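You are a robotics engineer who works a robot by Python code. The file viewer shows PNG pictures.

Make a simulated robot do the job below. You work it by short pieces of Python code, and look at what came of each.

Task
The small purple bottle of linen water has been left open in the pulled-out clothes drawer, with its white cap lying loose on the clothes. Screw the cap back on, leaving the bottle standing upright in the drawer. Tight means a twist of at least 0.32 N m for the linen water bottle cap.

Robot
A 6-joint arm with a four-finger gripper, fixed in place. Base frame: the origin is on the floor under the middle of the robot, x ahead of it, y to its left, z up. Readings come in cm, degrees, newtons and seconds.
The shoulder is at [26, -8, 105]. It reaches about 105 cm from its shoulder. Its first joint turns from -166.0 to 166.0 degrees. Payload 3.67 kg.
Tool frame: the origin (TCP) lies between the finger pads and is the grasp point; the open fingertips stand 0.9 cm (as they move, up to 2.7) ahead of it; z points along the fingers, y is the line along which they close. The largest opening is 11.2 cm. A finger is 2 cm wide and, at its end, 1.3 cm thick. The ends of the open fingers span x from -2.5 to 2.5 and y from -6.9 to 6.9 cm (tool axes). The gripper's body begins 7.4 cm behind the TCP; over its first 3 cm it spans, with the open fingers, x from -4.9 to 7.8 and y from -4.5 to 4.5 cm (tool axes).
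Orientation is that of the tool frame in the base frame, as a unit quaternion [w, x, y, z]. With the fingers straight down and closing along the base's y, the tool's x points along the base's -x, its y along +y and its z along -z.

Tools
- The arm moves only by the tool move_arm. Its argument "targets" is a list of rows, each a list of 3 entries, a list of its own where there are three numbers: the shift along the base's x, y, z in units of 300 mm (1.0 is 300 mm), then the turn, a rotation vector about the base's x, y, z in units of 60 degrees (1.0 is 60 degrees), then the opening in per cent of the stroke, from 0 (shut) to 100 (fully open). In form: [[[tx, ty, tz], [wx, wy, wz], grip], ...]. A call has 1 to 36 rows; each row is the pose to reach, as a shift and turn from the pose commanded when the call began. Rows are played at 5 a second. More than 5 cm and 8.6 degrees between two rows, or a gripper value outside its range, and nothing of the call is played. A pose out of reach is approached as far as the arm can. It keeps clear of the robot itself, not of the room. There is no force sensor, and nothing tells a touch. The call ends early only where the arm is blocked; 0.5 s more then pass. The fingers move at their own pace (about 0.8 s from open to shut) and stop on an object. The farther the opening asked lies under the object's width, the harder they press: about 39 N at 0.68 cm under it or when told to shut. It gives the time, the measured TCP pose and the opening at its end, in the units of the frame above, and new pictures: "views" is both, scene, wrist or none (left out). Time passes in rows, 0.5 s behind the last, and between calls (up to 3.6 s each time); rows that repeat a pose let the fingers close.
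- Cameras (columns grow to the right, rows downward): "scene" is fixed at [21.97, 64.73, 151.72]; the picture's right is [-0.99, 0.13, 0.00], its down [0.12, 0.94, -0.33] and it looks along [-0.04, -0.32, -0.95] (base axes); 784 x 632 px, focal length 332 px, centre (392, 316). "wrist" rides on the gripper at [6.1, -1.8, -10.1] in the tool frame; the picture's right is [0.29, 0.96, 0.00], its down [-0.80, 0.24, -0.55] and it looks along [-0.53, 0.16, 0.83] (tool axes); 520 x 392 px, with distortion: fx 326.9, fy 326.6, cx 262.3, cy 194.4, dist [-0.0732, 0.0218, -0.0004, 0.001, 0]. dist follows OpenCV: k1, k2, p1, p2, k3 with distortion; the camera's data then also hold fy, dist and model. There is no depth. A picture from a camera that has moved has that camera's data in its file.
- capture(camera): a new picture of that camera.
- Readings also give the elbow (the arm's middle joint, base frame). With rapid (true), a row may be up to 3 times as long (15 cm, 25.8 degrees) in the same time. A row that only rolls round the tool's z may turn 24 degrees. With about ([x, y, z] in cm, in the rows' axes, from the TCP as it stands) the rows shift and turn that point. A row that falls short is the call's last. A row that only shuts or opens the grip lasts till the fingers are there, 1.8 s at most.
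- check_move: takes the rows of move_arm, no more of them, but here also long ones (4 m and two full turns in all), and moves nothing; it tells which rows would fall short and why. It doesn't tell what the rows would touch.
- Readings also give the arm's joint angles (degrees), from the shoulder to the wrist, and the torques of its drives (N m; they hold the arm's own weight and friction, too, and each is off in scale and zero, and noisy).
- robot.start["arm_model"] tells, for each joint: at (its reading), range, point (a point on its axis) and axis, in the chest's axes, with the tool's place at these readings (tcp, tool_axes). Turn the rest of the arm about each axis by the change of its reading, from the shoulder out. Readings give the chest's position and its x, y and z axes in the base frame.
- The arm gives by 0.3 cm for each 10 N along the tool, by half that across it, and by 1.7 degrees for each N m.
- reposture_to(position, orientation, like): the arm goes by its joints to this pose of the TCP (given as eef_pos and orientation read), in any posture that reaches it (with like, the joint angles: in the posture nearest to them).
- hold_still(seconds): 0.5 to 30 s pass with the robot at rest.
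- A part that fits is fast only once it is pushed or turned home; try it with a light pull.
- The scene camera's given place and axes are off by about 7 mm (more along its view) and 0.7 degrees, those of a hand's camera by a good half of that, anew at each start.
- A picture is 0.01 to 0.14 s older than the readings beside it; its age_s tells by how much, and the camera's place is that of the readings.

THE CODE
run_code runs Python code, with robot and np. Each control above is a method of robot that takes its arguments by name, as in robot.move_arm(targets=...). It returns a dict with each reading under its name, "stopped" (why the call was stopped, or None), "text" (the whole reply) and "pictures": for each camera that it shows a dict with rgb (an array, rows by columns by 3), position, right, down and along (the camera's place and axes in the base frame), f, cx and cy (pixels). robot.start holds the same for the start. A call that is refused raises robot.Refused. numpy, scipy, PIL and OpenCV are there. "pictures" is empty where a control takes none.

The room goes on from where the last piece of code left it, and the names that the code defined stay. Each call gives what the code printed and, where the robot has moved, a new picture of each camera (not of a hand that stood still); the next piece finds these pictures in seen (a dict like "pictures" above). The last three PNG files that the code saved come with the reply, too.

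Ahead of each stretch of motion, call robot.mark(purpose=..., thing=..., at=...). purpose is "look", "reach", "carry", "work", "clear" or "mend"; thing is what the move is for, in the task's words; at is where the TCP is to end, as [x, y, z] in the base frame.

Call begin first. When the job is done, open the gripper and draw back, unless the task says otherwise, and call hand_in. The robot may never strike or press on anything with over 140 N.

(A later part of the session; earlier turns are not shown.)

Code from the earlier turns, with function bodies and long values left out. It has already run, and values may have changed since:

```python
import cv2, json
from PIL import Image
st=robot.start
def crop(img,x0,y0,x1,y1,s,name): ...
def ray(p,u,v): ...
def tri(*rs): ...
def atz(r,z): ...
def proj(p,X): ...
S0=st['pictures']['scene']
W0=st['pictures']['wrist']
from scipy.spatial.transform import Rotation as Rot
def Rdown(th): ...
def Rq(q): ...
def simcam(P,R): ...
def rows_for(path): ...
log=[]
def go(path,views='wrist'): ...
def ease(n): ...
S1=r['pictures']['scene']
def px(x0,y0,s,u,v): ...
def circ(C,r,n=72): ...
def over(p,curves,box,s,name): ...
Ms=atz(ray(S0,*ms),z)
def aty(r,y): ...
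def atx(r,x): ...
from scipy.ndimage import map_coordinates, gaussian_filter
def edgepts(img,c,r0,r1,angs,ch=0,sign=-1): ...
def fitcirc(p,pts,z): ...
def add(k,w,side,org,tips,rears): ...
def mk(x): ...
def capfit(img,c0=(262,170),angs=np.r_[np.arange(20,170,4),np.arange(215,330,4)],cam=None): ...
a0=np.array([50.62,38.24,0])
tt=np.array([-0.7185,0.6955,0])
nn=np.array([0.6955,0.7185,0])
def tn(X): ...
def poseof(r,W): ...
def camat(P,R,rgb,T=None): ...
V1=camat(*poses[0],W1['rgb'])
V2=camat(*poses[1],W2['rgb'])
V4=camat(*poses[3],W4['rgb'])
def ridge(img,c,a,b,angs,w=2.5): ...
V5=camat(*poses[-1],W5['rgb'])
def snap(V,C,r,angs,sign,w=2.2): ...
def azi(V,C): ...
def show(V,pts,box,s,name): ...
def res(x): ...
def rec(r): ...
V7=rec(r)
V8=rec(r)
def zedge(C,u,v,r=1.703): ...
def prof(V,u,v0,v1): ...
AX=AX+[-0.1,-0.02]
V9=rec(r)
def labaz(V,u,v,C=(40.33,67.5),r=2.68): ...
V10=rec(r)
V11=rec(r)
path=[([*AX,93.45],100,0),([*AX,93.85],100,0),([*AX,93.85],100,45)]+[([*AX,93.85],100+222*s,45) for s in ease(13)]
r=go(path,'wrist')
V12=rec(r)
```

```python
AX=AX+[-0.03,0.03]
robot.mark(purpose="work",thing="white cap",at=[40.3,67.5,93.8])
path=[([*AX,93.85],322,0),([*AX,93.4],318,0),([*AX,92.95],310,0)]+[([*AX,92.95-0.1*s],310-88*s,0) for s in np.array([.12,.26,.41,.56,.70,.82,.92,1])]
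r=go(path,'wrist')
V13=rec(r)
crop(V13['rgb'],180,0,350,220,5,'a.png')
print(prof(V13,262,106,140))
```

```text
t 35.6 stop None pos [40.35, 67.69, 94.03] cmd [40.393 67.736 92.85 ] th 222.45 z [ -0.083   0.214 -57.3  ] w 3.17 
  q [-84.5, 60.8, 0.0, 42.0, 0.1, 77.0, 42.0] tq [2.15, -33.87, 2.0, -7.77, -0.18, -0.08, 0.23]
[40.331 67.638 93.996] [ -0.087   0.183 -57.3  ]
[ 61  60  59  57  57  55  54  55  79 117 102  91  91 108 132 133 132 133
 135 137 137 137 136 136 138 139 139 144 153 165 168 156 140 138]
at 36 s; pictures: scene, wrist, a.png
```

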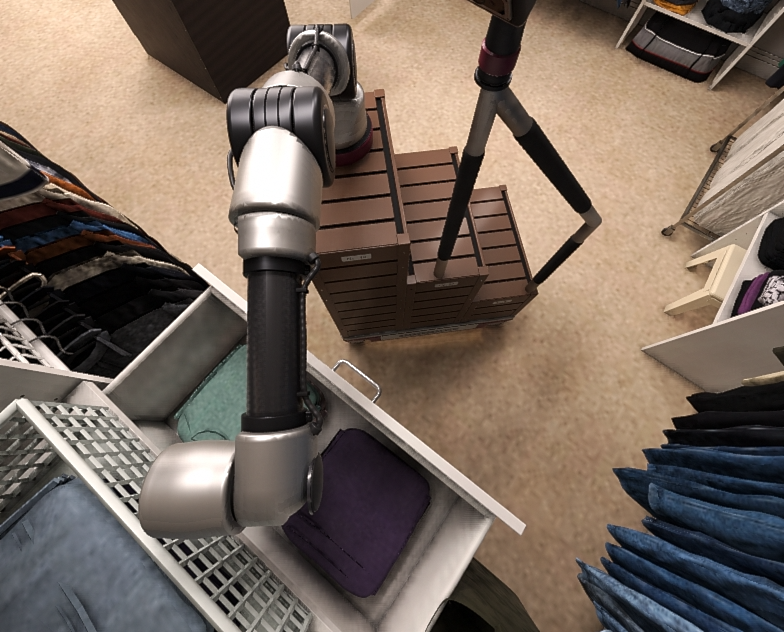

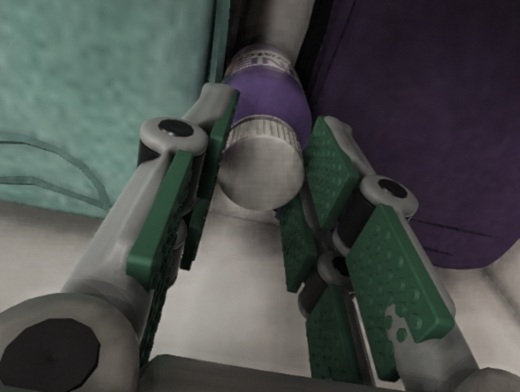

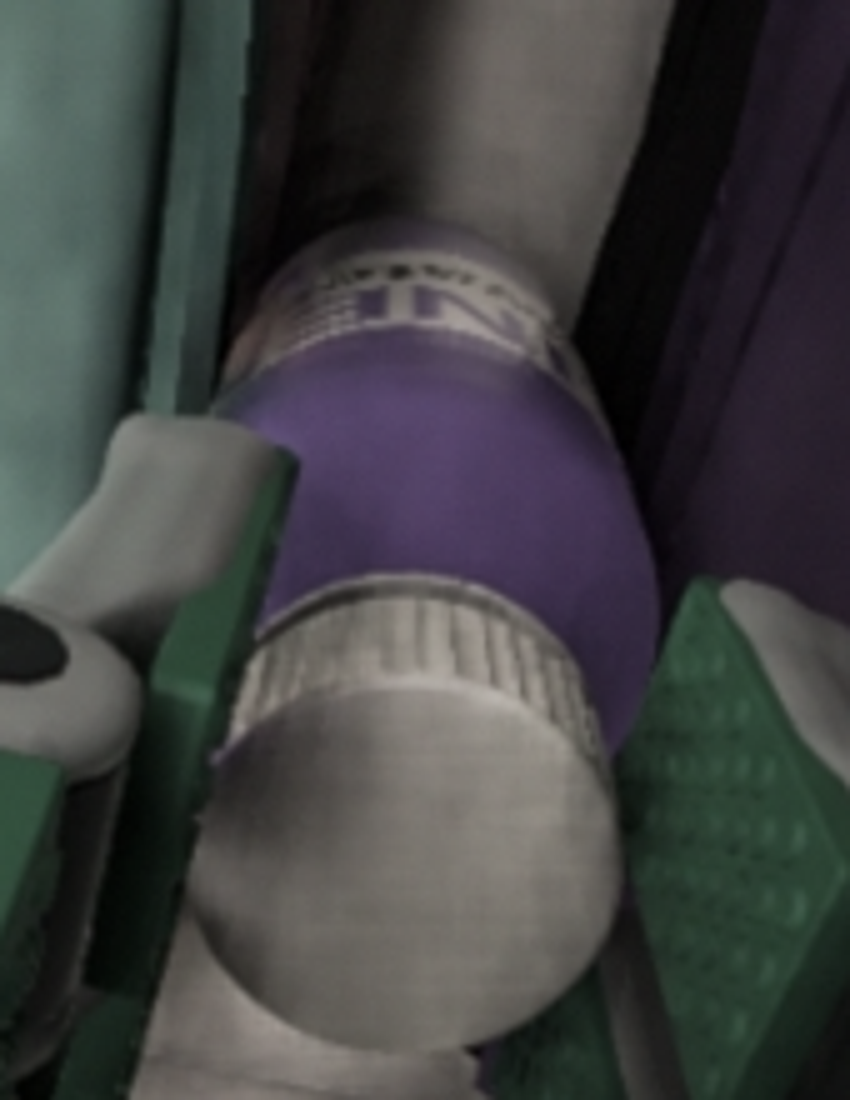

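```python
T=[]
for i in range(4):
    h=robot.hold_still(seconds=0.5); T.append(h['joint torques']); print(h['time_s'],h['eef_pos'],h['joint torques'])
print(np.mean(T,0))
Sn=robot.capture(camera='scene')['pictures']['scene']
a=S0['rgb'][330:632,250:560].astype(float).mean(2);b=Sn['rgb'][330:632,250:560].astype(float).mean(2)
im=np.clip(np.stack([a,b,b],2)*1.4,0,255).astype(np.uint8);Image.fromarray(im).resize((930,906),Image.BICUBIC).save('a.png')
print([ (l['joint torques'][6]) for l in log])
```

```text
36.1 [40.34, 67.69, 94.03] [1.25, -33.77, 2.49, -7.93, -0.06, -0.04, 0.19]
36.6 [40.34, 67.69, 94.03] [1.37, -34.42, 2.28, -7.43, -0.07, -0.09, 0.13]
37.1 [40.34, 67.69, 94.03] [1.35, -33.33, 1.76, -7.73, -0.13, -0.12, 0.21]
37.6 [40.34, 67.69, 94.03] [1.89, -33.87, 1.51, -7.83, -0.18, -0.08, 0.15]
[  1.465 -33.847   2.01   -7.73   -0.11   -0.083   0.17 ]
[0.09, 0.06, -0.01, 0.14, 0.05, 0.04, 0.01, 0.13, 0.06, 0.08, 0.11, 0.15, 0.23]
at 38 s; pictures: scene, wrist, a.png
```

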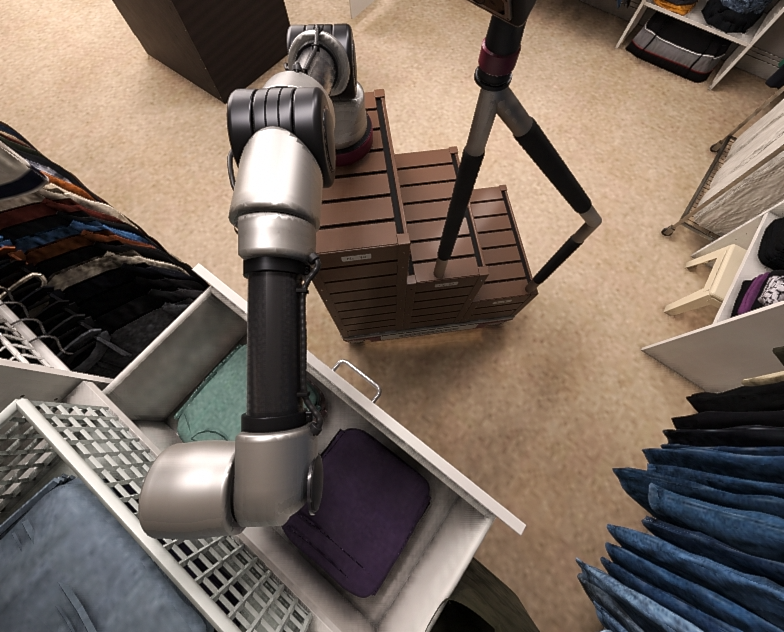

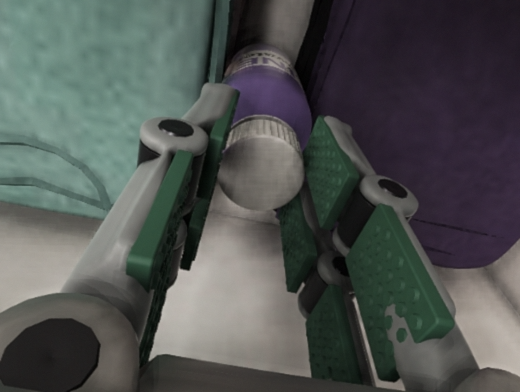

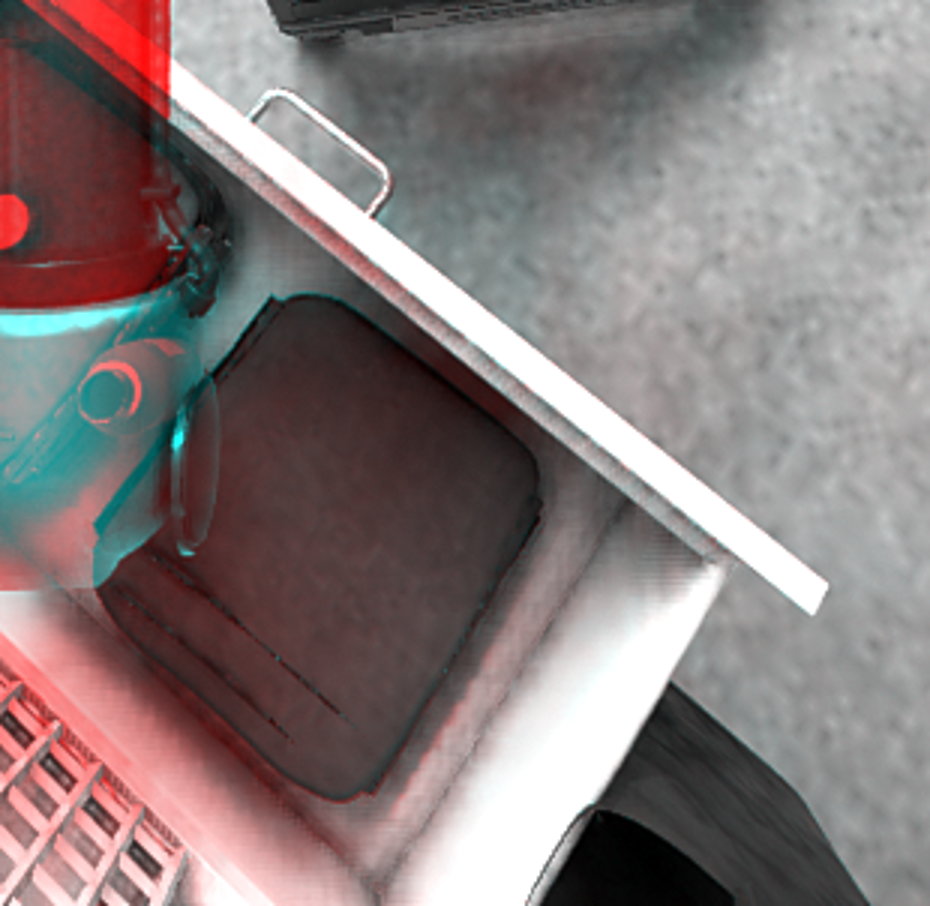

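```python
def gam(img,g=0.55): return (255*(img/255.)**g).astype(np.uint8)
crop(gam(V9['rgb']),0,0,520,392,2,'a.png')
crop(gam(V11['rgb']),0,0,520,392,2,'b.png')
avg=np.mean([S0['rgb'],S1['rgb']],0)
crop(gam(avg,0.6),150,320,450,620,4,'c.png')
```

```text
at 38 s; pictures: a.png, b.png, c.png
```

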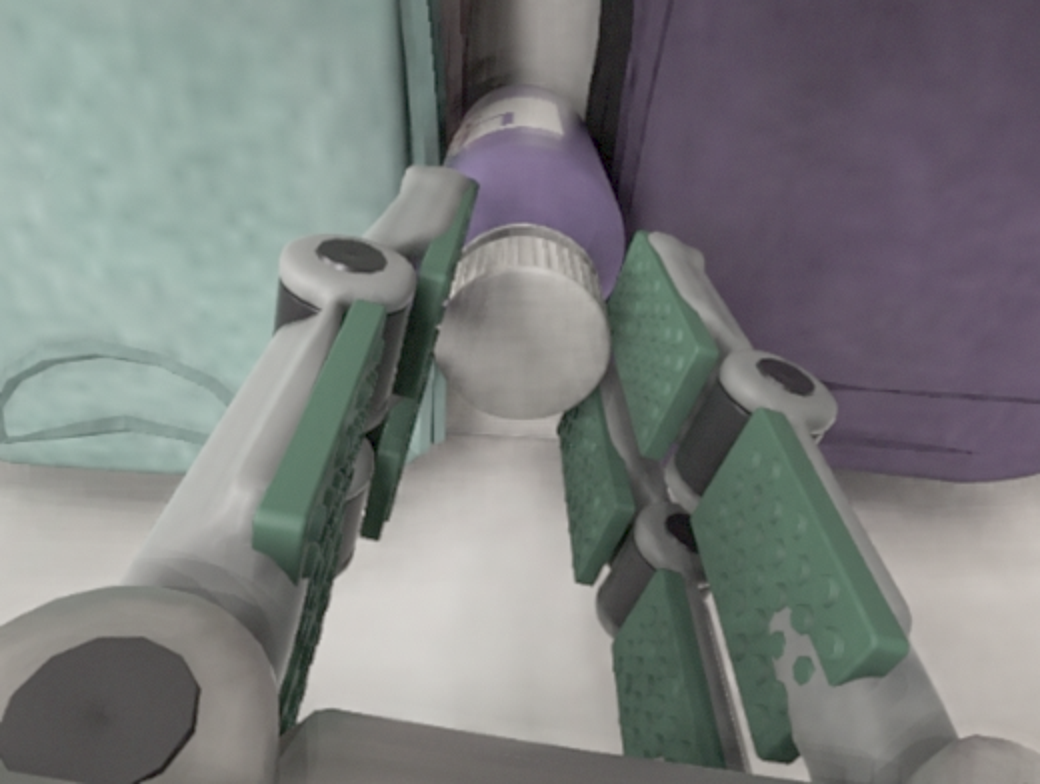

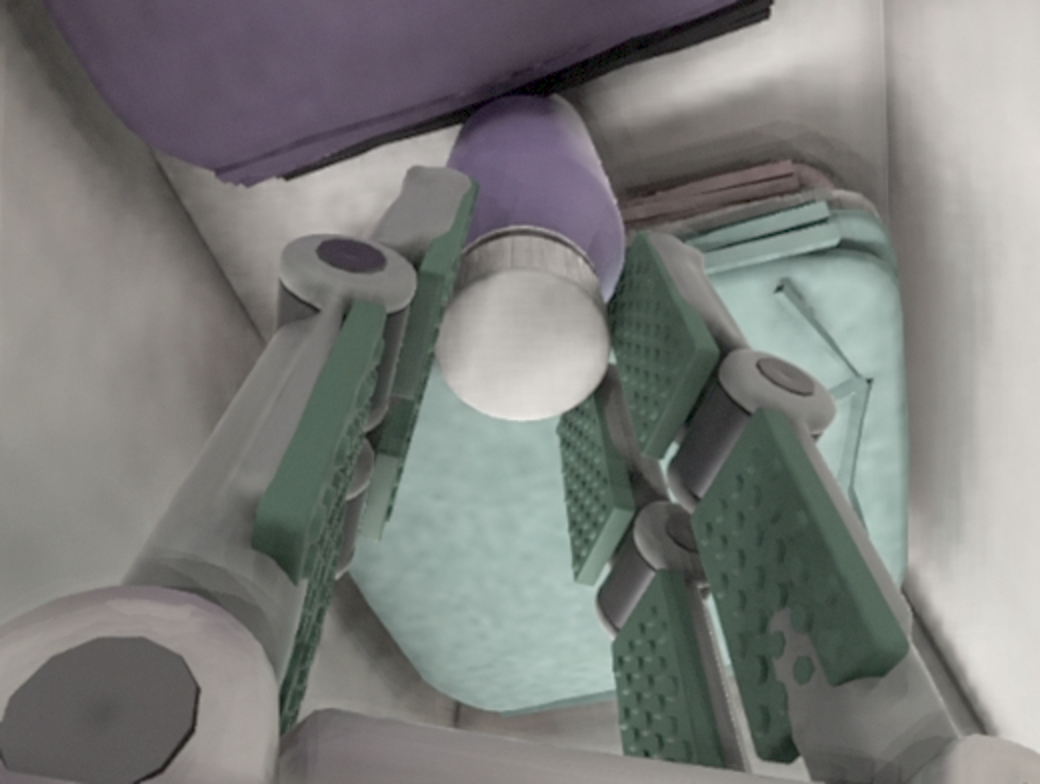

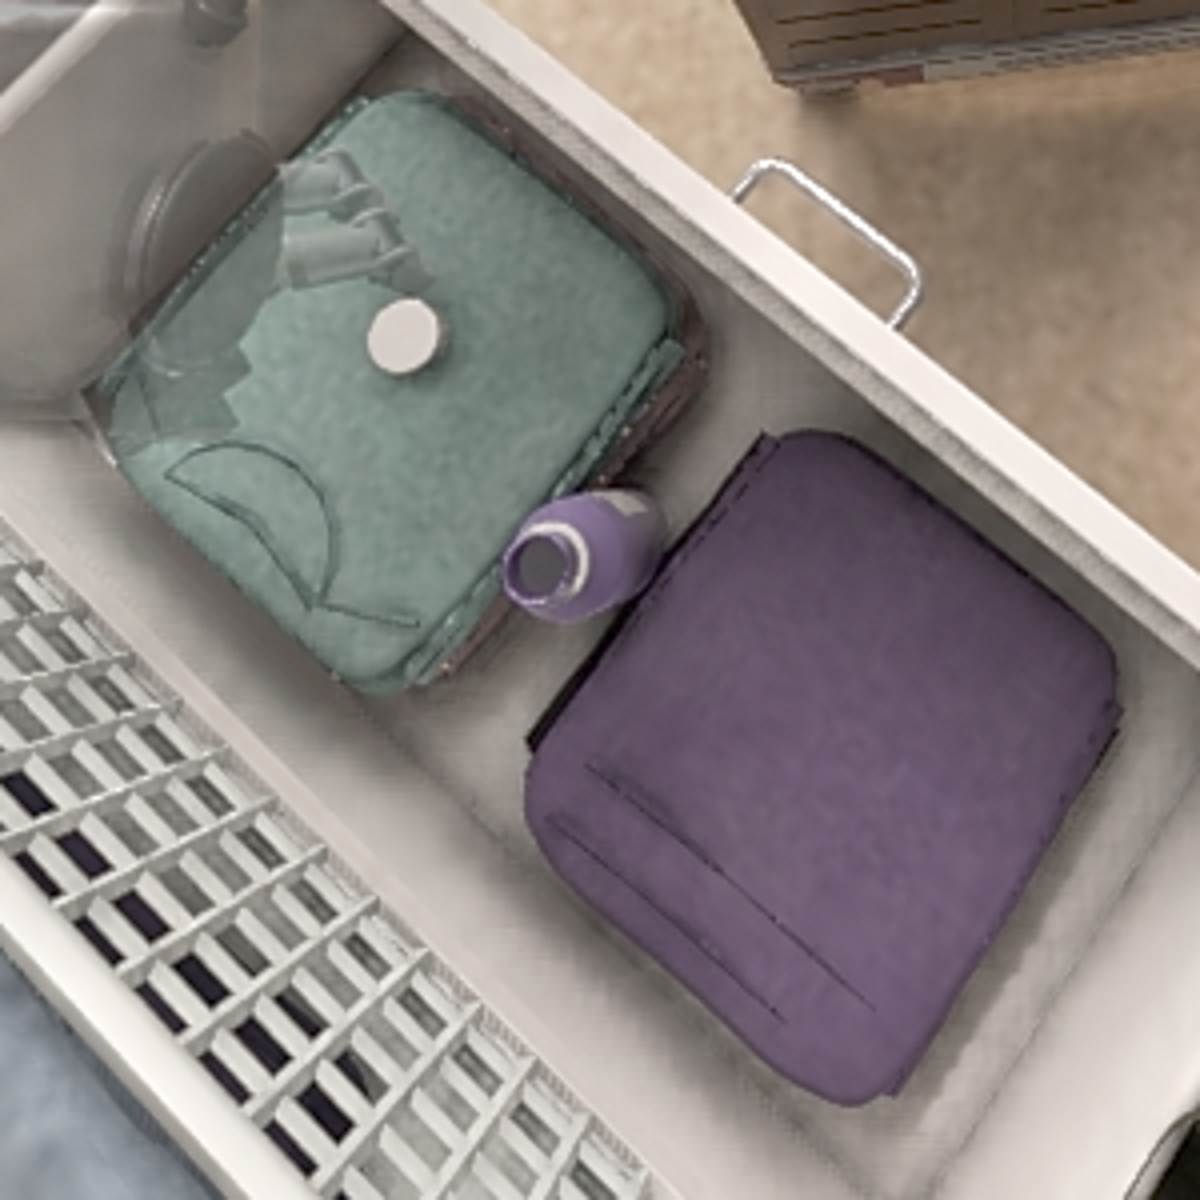

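```python
def T2(*rs):
    X,e=tri(*rs); return tn(X),e
print('bottle axis',tn(np.array([40.33,67.6,93])))
print('green strip rear end',T2(ray(V11,414,101),ray(V12,436,126),ray(V9,222,220)))
print('green strip rear end upper',T2(ray(V11,419,122),ray(V12,430,118)))
print('green strip rear end (1)',T2(ray(V11,414,101),ray(V1,150,201),ray(V4,117,96)))
print('green strip front end',T2(ray(V1,335,197),ray(S0,*px(150,320,4,683,350))))
print('black rear corner',T2(ray(V11,386,7),ray(S0,*px(150,320,4,528,742))),T2(ray(V12,97,75),ray(S0,*px(150,320,4,528,742))))
print('purple front corner',T2(ray(V11,108,87),ray(S0,*px(150,320,4,765,433))))
print('floor corner far right-back',T2(ray(V12,268,330),ray(S0,*px(150,320,4,925,1190))))
for z in (77.5,78.5):
  print(z,'base front pt',tn(atz(ray(V9,262,42.5),z)),'floor edge black',tn(atz(ray(V9,293,55),z)),tn(atz(ray(V9,299,5),z)),'brown',tn(atz(ray(V9,232,40),z)),tn(atz(ray(V9,231,5),z)))
for z in (84,85):
  print(z,'green strip',tn(atz(ray(V9,222,70),z)),tn(atz(ray(V9,217,5),z)),tn(atz(ray(V9,222,215),z)),'purple',tn(atz(ray(V9,308,80),z)),tn(atz(ray(V9,318,5),z)))
print('green left edge',[tn(atz(ray(S0,*px(150,320,4,*p)),84.5)) for p in((360,95),(85,395))])
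print('purple right edge',[tn(atz(ray(S0,*px(150,320,4,*p)),83)) for p in((1122,715),(895,1095))])
crop(gam(V9['rgb'],0.45),190,0,340,130,7,'a.png')
crop(gam(V13['rgb'],0.45),190,0,340,130,7,'b.png')
crop(gam(V10['rgb'],0.5),60,0,400,160,3,'c.png')
```

```text
bottle axis [27.813 13.938 93.   ]
green strip rear end (array([26.605, 14.933, 97.116]), [5.2, 4.72, 1.29])
green strip rear end upper (array([26.39 , 15.87 , 98.537]), [4.65, 4.65])
green strip rear end (1) (array([25.424, 21.968, 85.615]), [0.39, 0.99, 0.63])
green strip front end (array([25.219,  3.859, 85.011]), [0.07, 0.07])
black rear corner (array([29.193, 24.57 , 74.375]), [0.35, 0.35]) (array([30.399, 22.541, 83.459]), [1.17, 1.17])
purple front corner (array([31.089,  4.658, 83.101]), [0.45, 0.45])
floor corner far right-back (array([46.857, 13.141, 92.985]), [8.42, 8.42])
77.5 base front pt [27.704 11.514 77.5  ] floor edge black [30.151 12.271 77.5  ] [30.21  8.8  77.5 ] brown [25.426 11.466 77.5  ] [25.315  9.095 77.5  ]
78.5 base front pt [27.695 11.37  78.5  ] floor edge black [30.051 12.099 78.5  ] [30.108  8.758 78.5  ] brown [25.503 11.324 78.5  ] [25.395  9.042 78.5  ]
84 green strip [25.352 12.255 84.   ] [25.075  8.788 84.   ] [25.299 23.131 84.   ] purple [30.569 12.534 84.   ] [30.583  8.454 84.   ]
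85 green strip [25.457 12.029 85.   ] [25.194  8.732 85.   ] [25.407 22.367 85.   ] purple [30.416 12.294 85.   ] [30.429  8.415 85.   ]
green left edge [array([ 3.286,  4.242, 84.5  ]), array([ 3.322, 22.817, 84.5  ])]
purple right edge [array([51.621,  4.348, 83.   ]), array([52.029, 21.932, 83.   ])]
at 38 s; pictures: a.png, b.png, c.png
```

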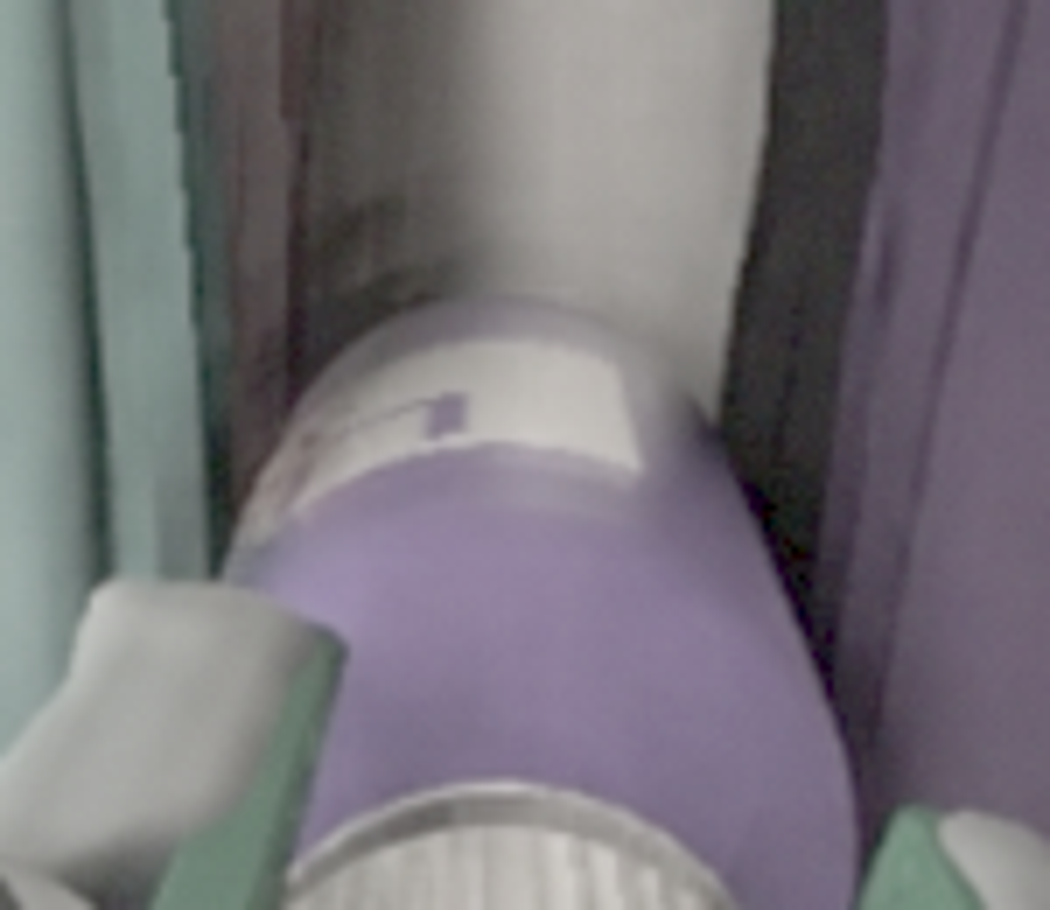

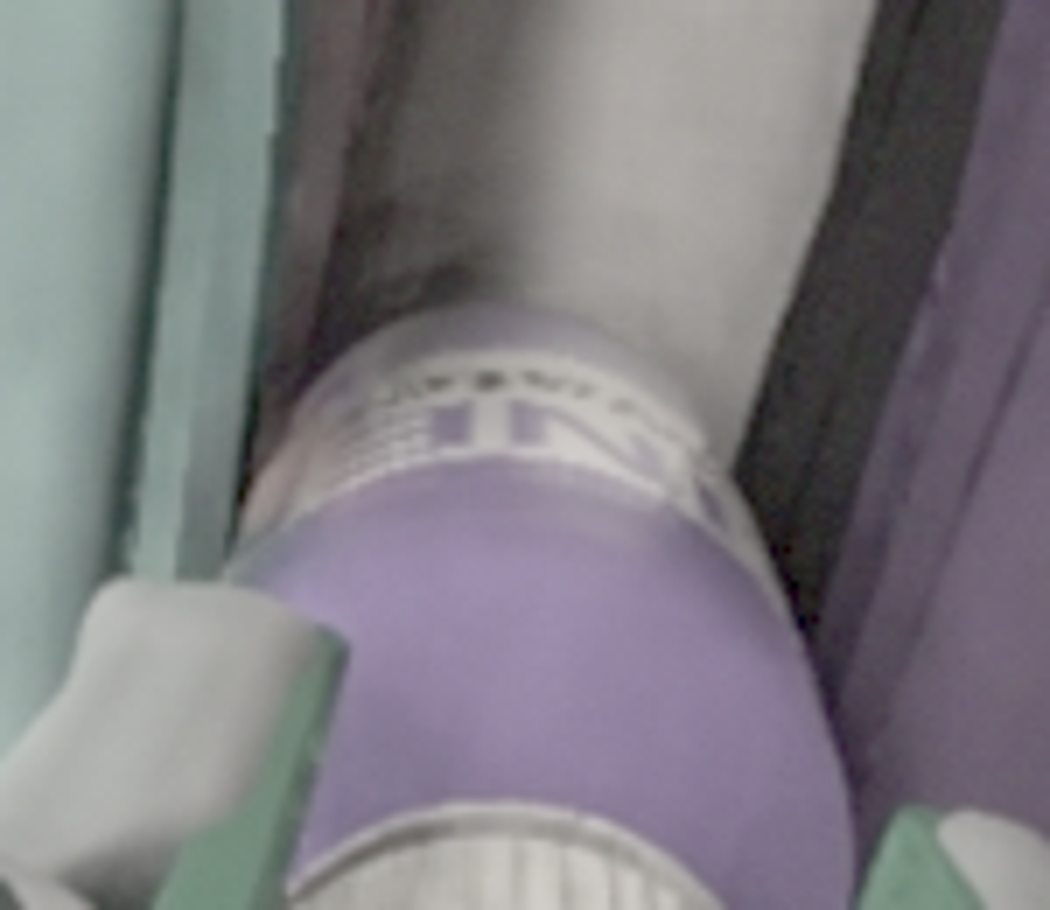

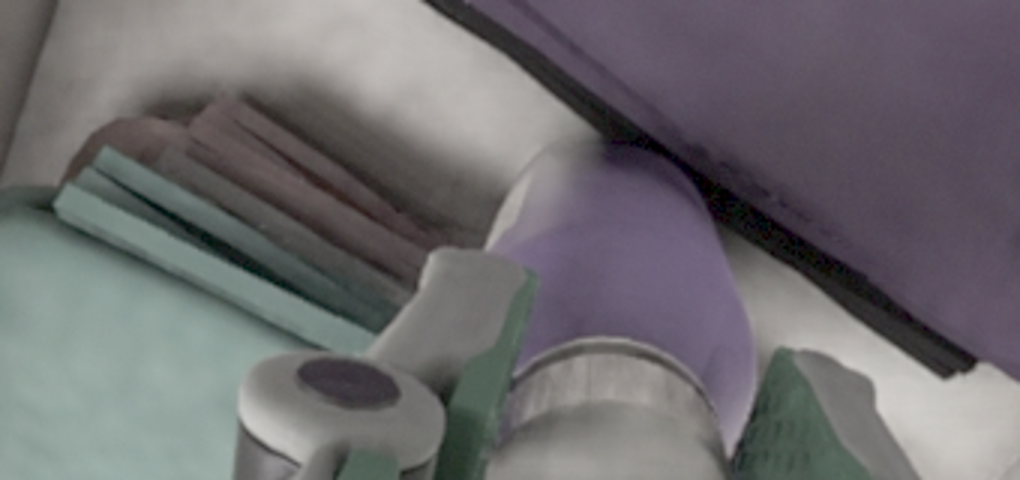

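```python
robot.mark(purpose="work",thing="white cap",at=[40.9,67.1,93.9])
B0=np.array([*AX,92.85])
path=[(B0-tt*0.3,222,0),(B0-tt*0.6,222,0),(B0-tt*0.8,221,0),(B0-tt*0.8,217,0),(B0-tt*0.8,212,0),(B0-tt*0.8,208.5,0),(B0-tt*0.8,207,0)]
r=go(path,'wrist')
V14=rec(r)
crop(gam(V14['rgb'],0.45),190,0,340,130,7,'a.png')
print(prof(V14,262,106,140))
```

```text
t 39.5 stop None pos [40.74, 67.28, 93.97] cmd [40.968 67.18  92.85 ] th 207.40 z [  0.087   0.611 -57.297] w 3.17 
  q [-84.1, 59.3, 0.0, 44.9, 0.0, 74.9, 56.8] tq [1.44, -30.73, 1.84, -5.3, 0.24, 0.55, 0.19]
[40.786 67.211 94.012] [  0.104   0.704 -57.296]
[ 42  41  39  39  38  37  36  36  55  81  61  49  51  70  95  95  93  93
  93  95  94  95  97 100 103 105 105 108 111 113 113 109  98  92]
at 39 s; pictures: scene, wrist, a.png
```

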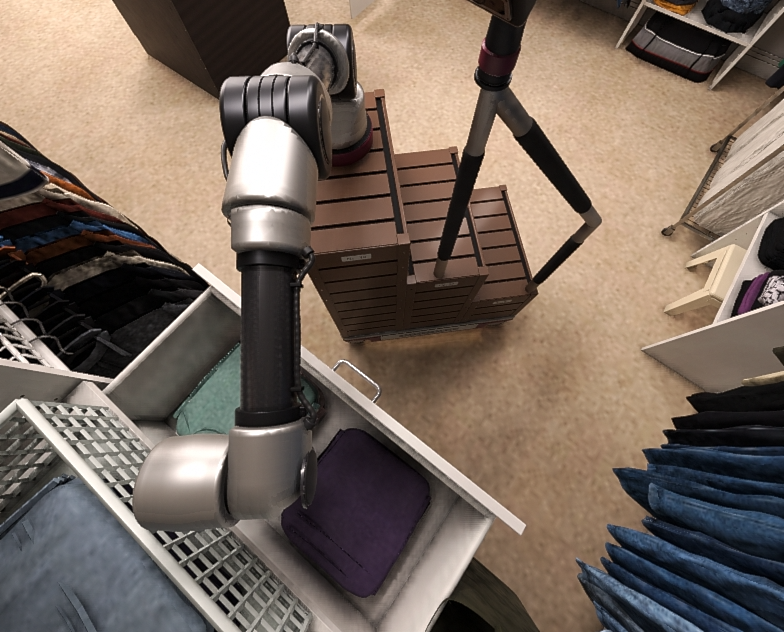

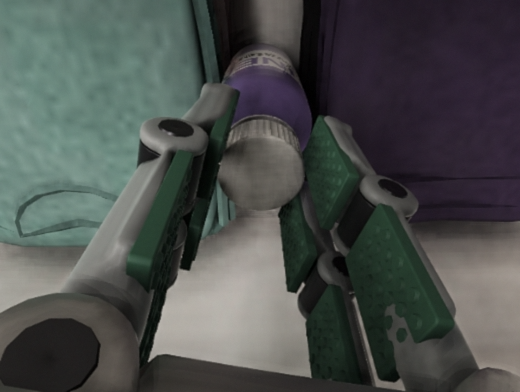

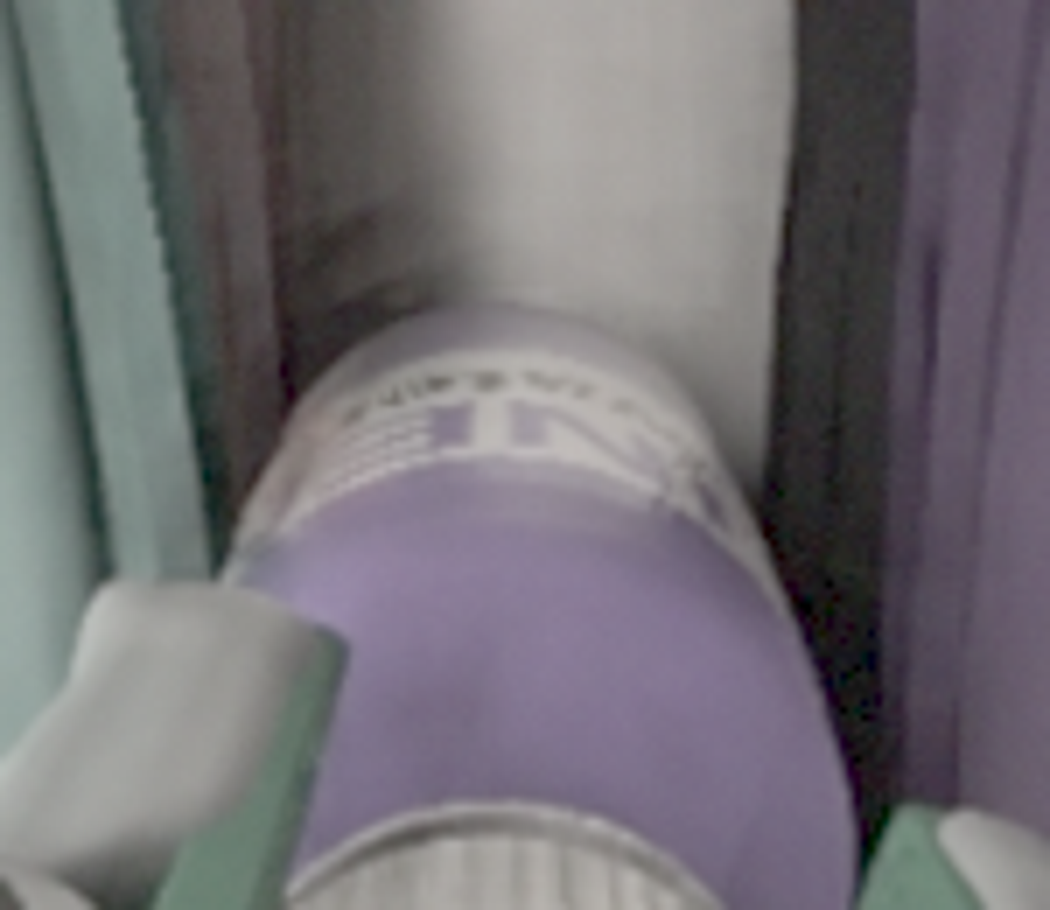

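```python
am=st['arm_model'];CH=np.array(st['chest position']);CA=np.array(st['chest axes']).T
def fk(q):
    pts=np.array(am['point'])/100;ax=np.array(am['axis'],float);tcp=np.array(am['tcp'])/100
    pts=pts.copy();ax=ax.copy()
    for i in range(7):
        if i==2: continue
        Rr=Rot.from_rotvec(ax[i]*np.radians(q[i]-am['at'][i])).as_matrix()
        for j in range(i+1,7): pts[j]=pts[i]+Rr@(pts[j]-pts[i]);ax[j]=Rr@ax[j]
        tcp=pts[i]+Rr@(tcp-pts[i])
    return pts,ax,tcp
def wrench(q,tq,base=np.array([1.5,-56.0,1.85,-18.55,-1.97,-0.12,0.075])):
    pts,ax,tcp=fk(q);idx=[0,1,3,4,5,6]
    J=np.array([np.r_[np.cross(ax[i],tcp-pts[i]),ax[i]] for i in idx])
    w=np.linalg.solve(J,(np.array(tq)-base)[idx])
    return 'F(t,n,z)',np.array([w[:3]@tt,w[:3]@nn,w[2]]).round(1),'M(t,n,z)',np.array([w[3:]@tt,w[3:]@nn,w[5]]).round(2)
for l in log[4:]: print(l['time_s'],wrench(l['joint angles'],l['joint torques']))
print('avg',wrench(log[-2]['joint angles'],np.mean(T,0)))
Sm=robot.capture(camera='scene')['pictures']['scene']
a=S0['rgb'][330:480,150:400].astype(float).mean(2);b=Sm['rgb'][330:480,150:400].astype(float).mean(2)
im=np.clip(np.stack([a,b,b],2)*1.6,0,255).astype(np.uint8);Image.fromarray(im).resize((1000,600),Image.BICUBIC).save('a.png')
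def ortho(V,z,t0=10,t1=42,n0=2,n1=26,s=30):
    tg,ng=np.meshgrid(np.arange(t0,t1,1/s),np.arange(n0,n1,1/s))
    X=a0+tg[...,None]*tt+ng[...,None]*nn+np.array([0,0,z])
    uv=proj(V,X.reshape(-1,3)).reshape(*tg.shape,2).astype(np.float32)
    return cv2.remap(gam(V['rgb']),uv[...,0],uv[...,1],cv2.INTER_LINEAR)
a=ortho(V13,85.3).mean(2);b=ortho(V14,85.3).mean(2)
Image.fromarray(np.stack([a,b,b],2).astype(np.uint8)).save('b.png')
```

```text
13.1 ('F(t,n,z)', array([-2.1, -2. , -0.3]), 'M(t,n,z)', array([-0.57,  0.45,  0.03]))
14.5 ('F(t,n,z)', array([  1.4,   3.7, -18. ]), 'M(t,n,z)', array([ 0.69, -0.31,  0.04]))
18.1 ('F(t,n,z)', array([-4.4, -6.6, -0.2]), 'M(t,n,z)', array([-1.74,  0.87,  0.06]))
21.8 ('F(t,n,z)', array([ 3.2,  3. , -0.5]), 'M(t,n,z)', array([ 0.69, -0.56, -0.06]))
25.2 ('F(t,n,z)', array([  3.8,   6.3, -16.1]), 'M(t,n,z)', array([ 1.43, -0.69,  0.01]))
27.0 ('F(t,n,z)', array([  5. ,   9.1, -22. ]), 'M(t,n,z)', array([ 2.19, -1.03, -0.01]))
28.5 ('F(t,n,z)', array([  6. ,   8.9, -24.6]), 'M(t,n,z)', array([ 1.82, -0.99, -0.04]))
32.4 ('F(t,n,z)', array([2.8, 4.2, 1. ]), 'M(t,n,z)', array([ 1.18, -0.65, -0.07]))
35.6 ('F(t,n,z)', array([  0. ,   1.2, -28.7]), 'M(t,n,z)', array([ 0.2 , -0.14, -0.15]))
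39.5 ('F(t,n,z)', array([ -1.9,  -3.4, -33.1]), 'M(t,n,z)', array([-0.43,  0.04, -0.12]))
avg ('F(t,n,z)', array([  0.5,   0.5, -28.8]), 'M(t,n,z)', array([ 0.07, -0.19, -0.1 ]))
at 39 s; pictures: a.png, b.png
```

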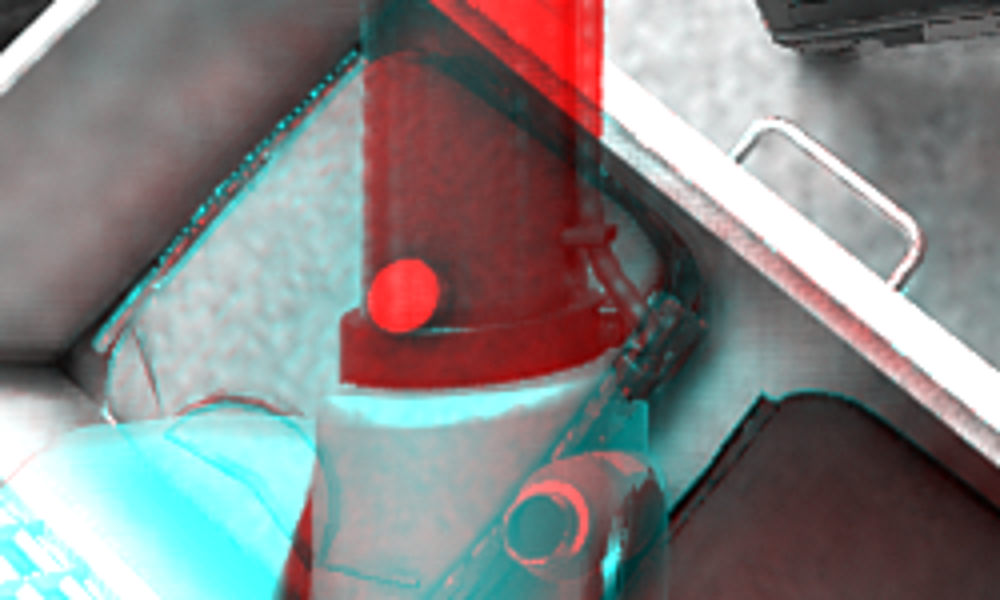

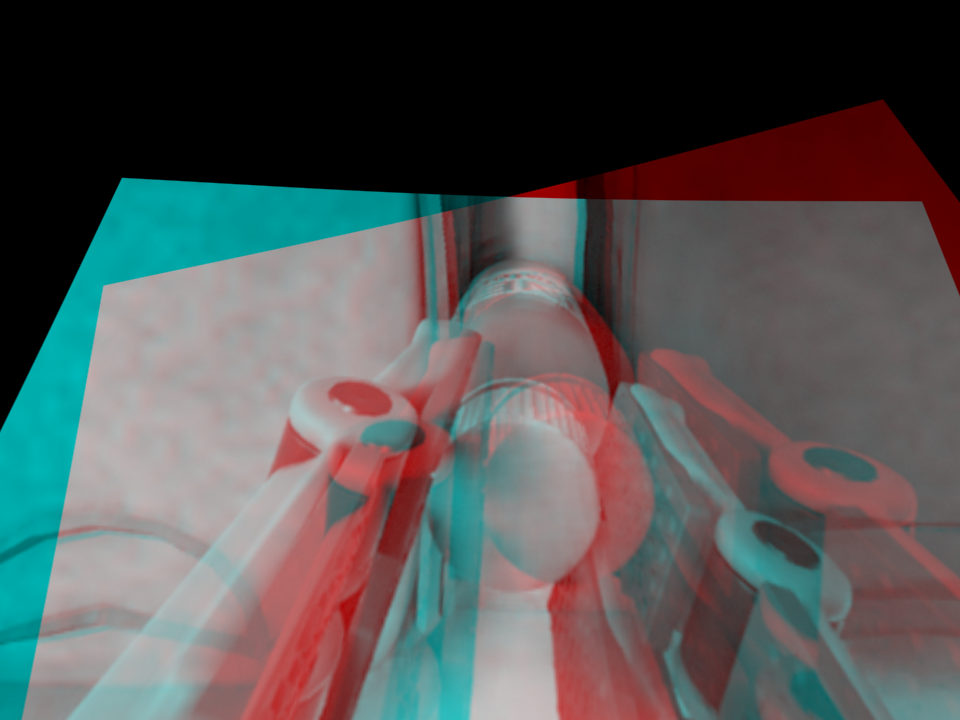

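```python
print('floor back-left',T2(ray(W0,322.5,256),ray(S0,165.7,420)))
print('floor front-left',T2(ray(V11,228.5,351),ray(V7,220,348),ray(S0,*px(150,230,6,610,580))))
print('floor right',T2(ray(V1,321,345),ray(V4,264.5,333),ray(V5,265,313),ray(V12,267.5,329)))
print('collar tip',T2(ray(V1,80,3),ray(V2,3,13)), T2(ray(V2,3,13),ray(V11,434.5,190.5),ray(V10,235,328)))
# base of bottle from silhouette in V9,V13
for V,uv in((V9,px(190,0,7,500,300)),(V13,px(190,0,7,500,305))):
    print([labaz(V,*uv,C=(40.31,67.55),r=rr) for rr in(2.5,2.65)])
over(V9,[circ([40.29,67.52,z],2.62) for z in(78.5,79.5,82.1,86.5)],(190,0,340,130),7,'a.png')
Pg=a0+tt*18.5+nn*12.5;print(Pg)
```

```text
floor back-left (array([-0.723, 25.916, 78.929]), [0.48, 0.48])
floor front-left (array([ 1.471,  0.567, 83.173]), [0.33, 0.23, 0.56])
floor right (array([54.483,  1.524, 80.883]), [1.2, 0.1, 0.68, 0.47])
collar tip (array([ 9.385, 22.619, 86.814]), [0.05, 0.05]) (array([10.717, 24.67 , 83.044]), [1.28, 4.5, 3.58])
[(np.float64(229.9), np.float64(78.3)), (np.float64(229.8), np.float64(79.3))]
[(np.float64(238.8), np.float64(79.7)), (np.float64(238.9), np.float64(80.7))]
[46.021 60.088  0.   ]
at 39 s; pictures: a.png
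```

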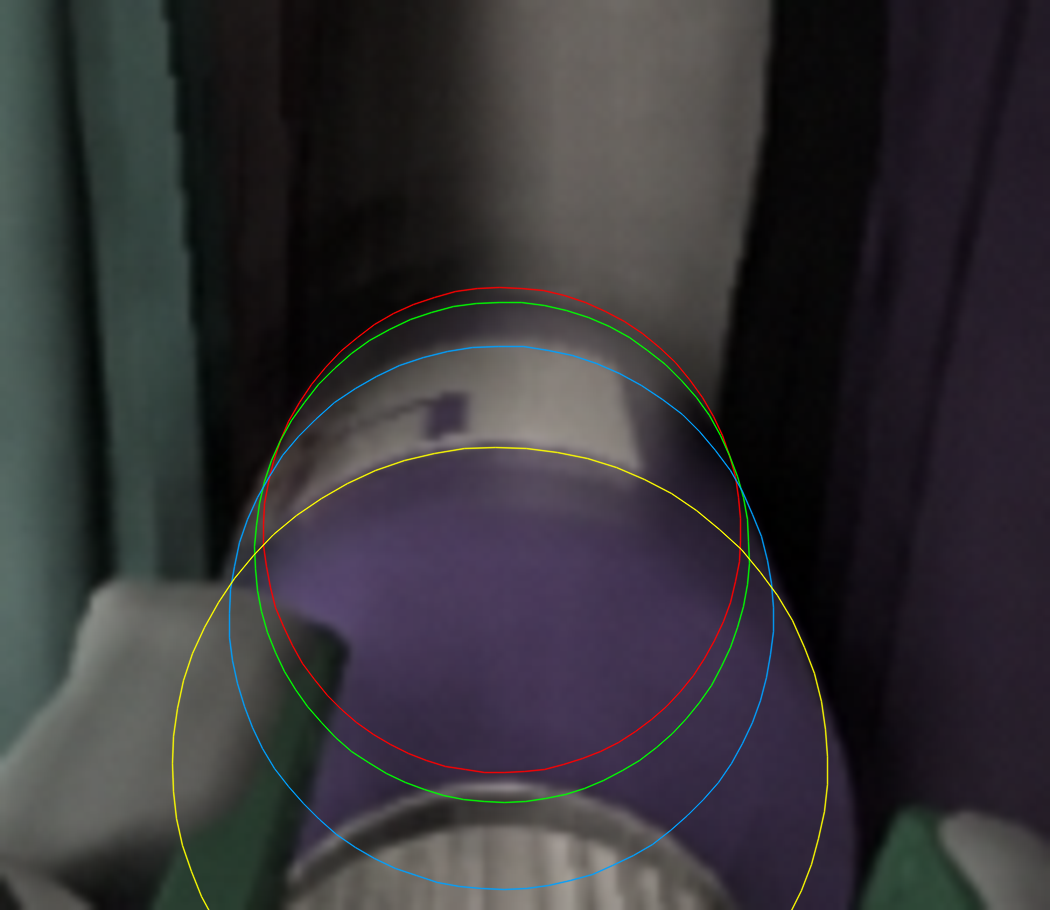

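```python
def enh(V):
    g=cv2.cvtColor(V['rgb'],cv2.COLOR_RGB2GRAY).astype(np.float32)
    h=gaussian_filter(g,1.0)-gaussian_filter(g,6)
    return np.clip(128+h*12,0,255).astype(np.uint8)
for V,nm in((V9,'a.png'),(V11,'b.png'),(V12,'c.png')):
    e=enh(V);Vx=dict(V,rgb=np.stack([e]*3,2))
    ls=[np.array([a0+tt*t+nn*n+[0,0,z] for t in np.arange(12,46,2)]) for n,z in((25.9,79),(1.0,79))]
    over(Vx,ls,(0,0,520,392),2,nm)
```

```text
at 39 s; pictures: a.png, b.png, c.png
```

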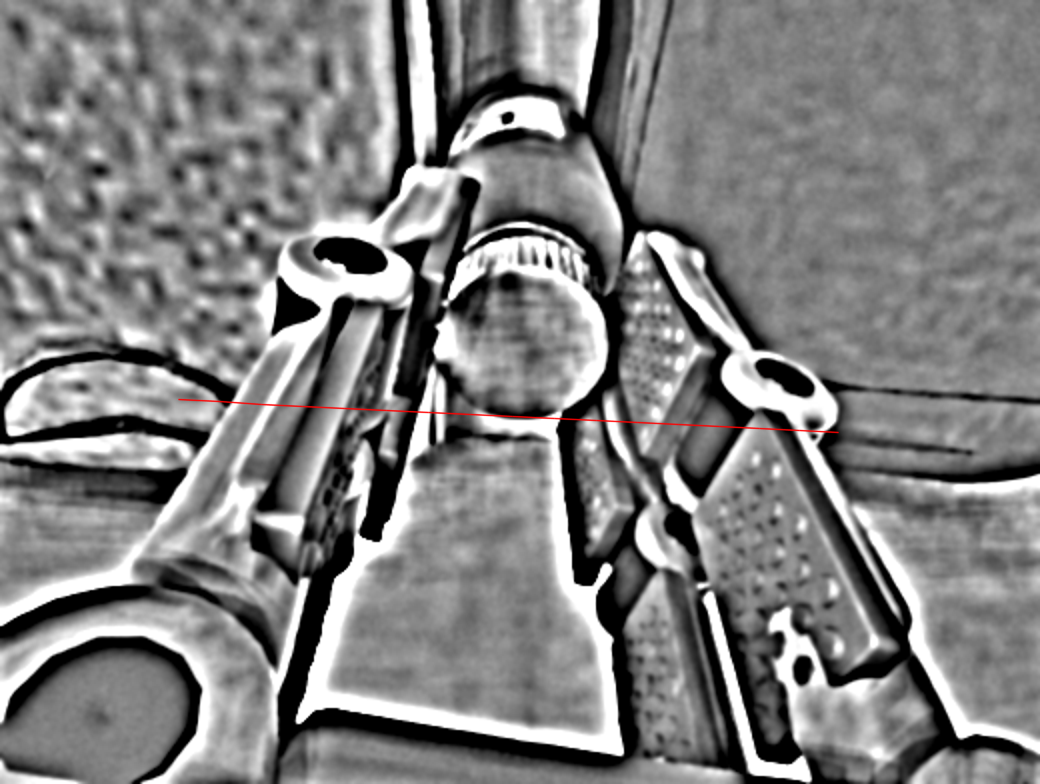

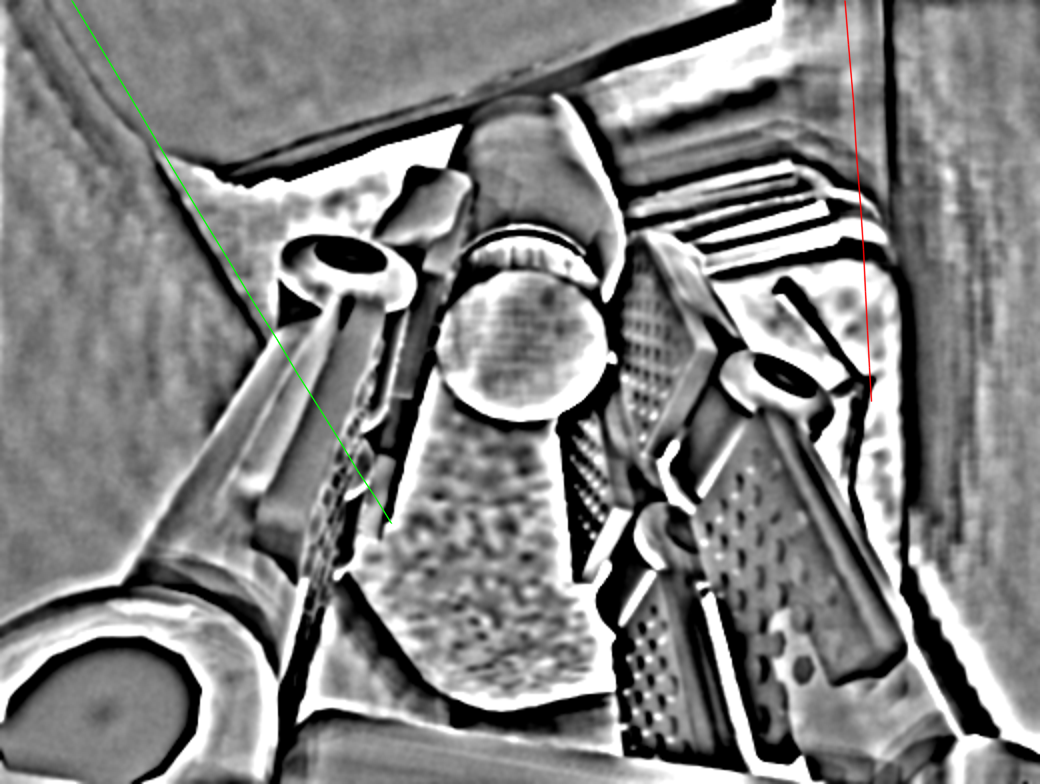

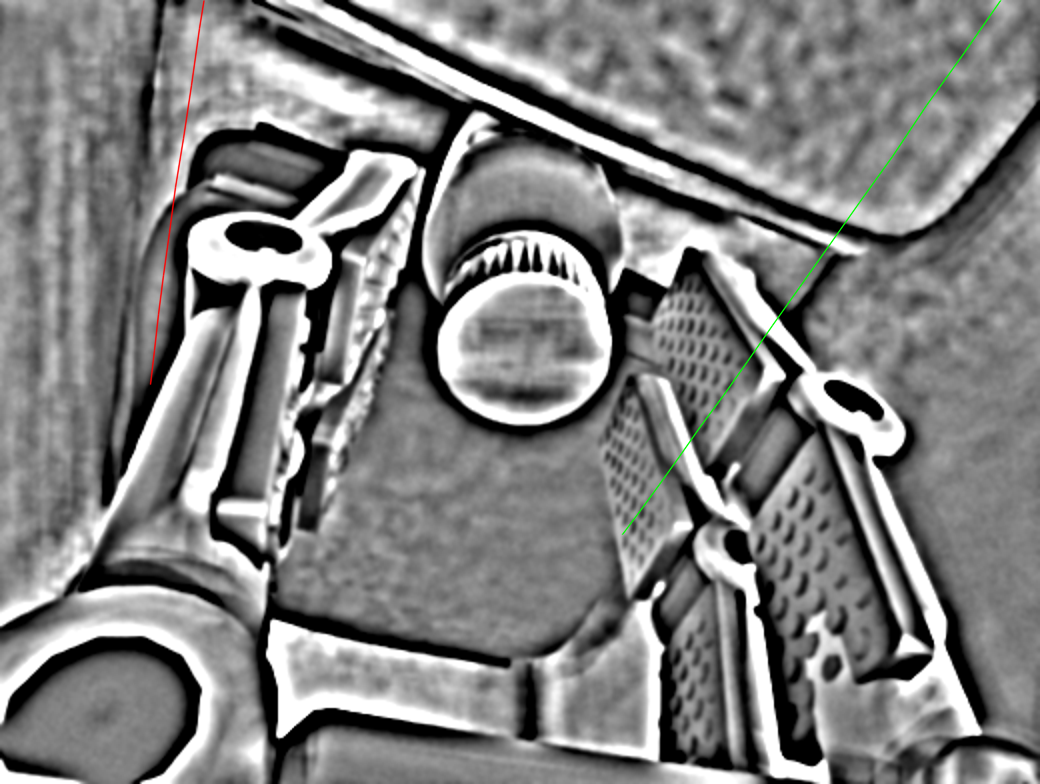

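```python
for z in (78,79,80,81,82):
    print(z,[tn(atz(ray(V,u/2-.5,v/2-.5),z))[:2].round(2) for V,u,v in((V9,510,435),(V11,889,100),(V12,150,90),(V11,210,250),(V12,815,280))], tn(atz(ray(S0,*px(150,320,4,430,770)),z))[:2].round(2))
```

```text
78 [array([27.93, 27.77]), array([25.34, 27.64]), array([31.06, 27.73]), array([28.37, -0.09]), array([27.67, -0.02])] [26.84 26.83]
79 [array([27.91, 27.  ]), array([25.66, 27.19]), array([30.71, 27.29]), array([28.58,  0.53]), array([27.46,  0.61])] [27.   26.45]
80 [array([27.9 , 26.23]), array([25.98, 26.74]), array([30.37, 26.85]), array([28.78,  1.14]), array([27.24,  1.23])] [27.17 26.08]
81 [array([27.88, 25.47]), array([26.3 , 26.29]), array([30.02, 26.41]), array([28.98,  1.75]), array([27.03,  1.86])] [27.33 25.7 ]
82 [array([27.86, 24.7 ]), array([26.62, 25.84]), array([29.67, 25.98]), array([29.19,  2.37]), array([26.81,  2.48])] [27.5  25.32]
at 39 s; pictures: none, as the robot has not moved
```

```python
robot.mark(purpose="carry",thing="linen water bottle",at=[46.0,60.1,101.3])
G=np.array([46.1,60.25,0]);Bm=(B0-tt*0.3)*[1,1,0]
def Z(P,z): return np.array([P[0],P[1],z])
path=[(Z(B0-tt*0.6,93.5),207,0),(Z(Bm,94.4),207,0),(Z(Bm,96),207,0),(Z(Bm,98.2),207,0),(Z(Bm,100.4),207,0),(Z(Bm,102.1),207,0)]
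for s,z in ((.06,102.9),(.25,103.1),(.5,103.1),(.75,102.9),(.93,102.5),(1,101.9),(1,101.3),(1,100.8),(1,100.4)):
    path.append((Z(Bm+(G-Bm)*s,z),207,0))
r=go(path,'both')
V15=rec(r)
crop(gam(V15['rgb'],0.6),190,0,340,220,5,'a.png')
```

```text
t 42.9 stop None pos [45.83, 60.02, 100.54] cmd [ 46.1   60.25 100.4 ] th 206.96 z [ -0.334  -0.08  -57.299] w 0.01 
  q [-79.3, 46.0, 0.0, 61.0, 0.2, 73.0, 52.2] tq [1.7, -50.38, 1.9, -18.0, -2.01, -0.05, 0.12]
[ 45.956  60.033 100.468] [ -0.212  -0.086 -57.3  ]
at 43 s; pictures: scene, wrist, a.png
```

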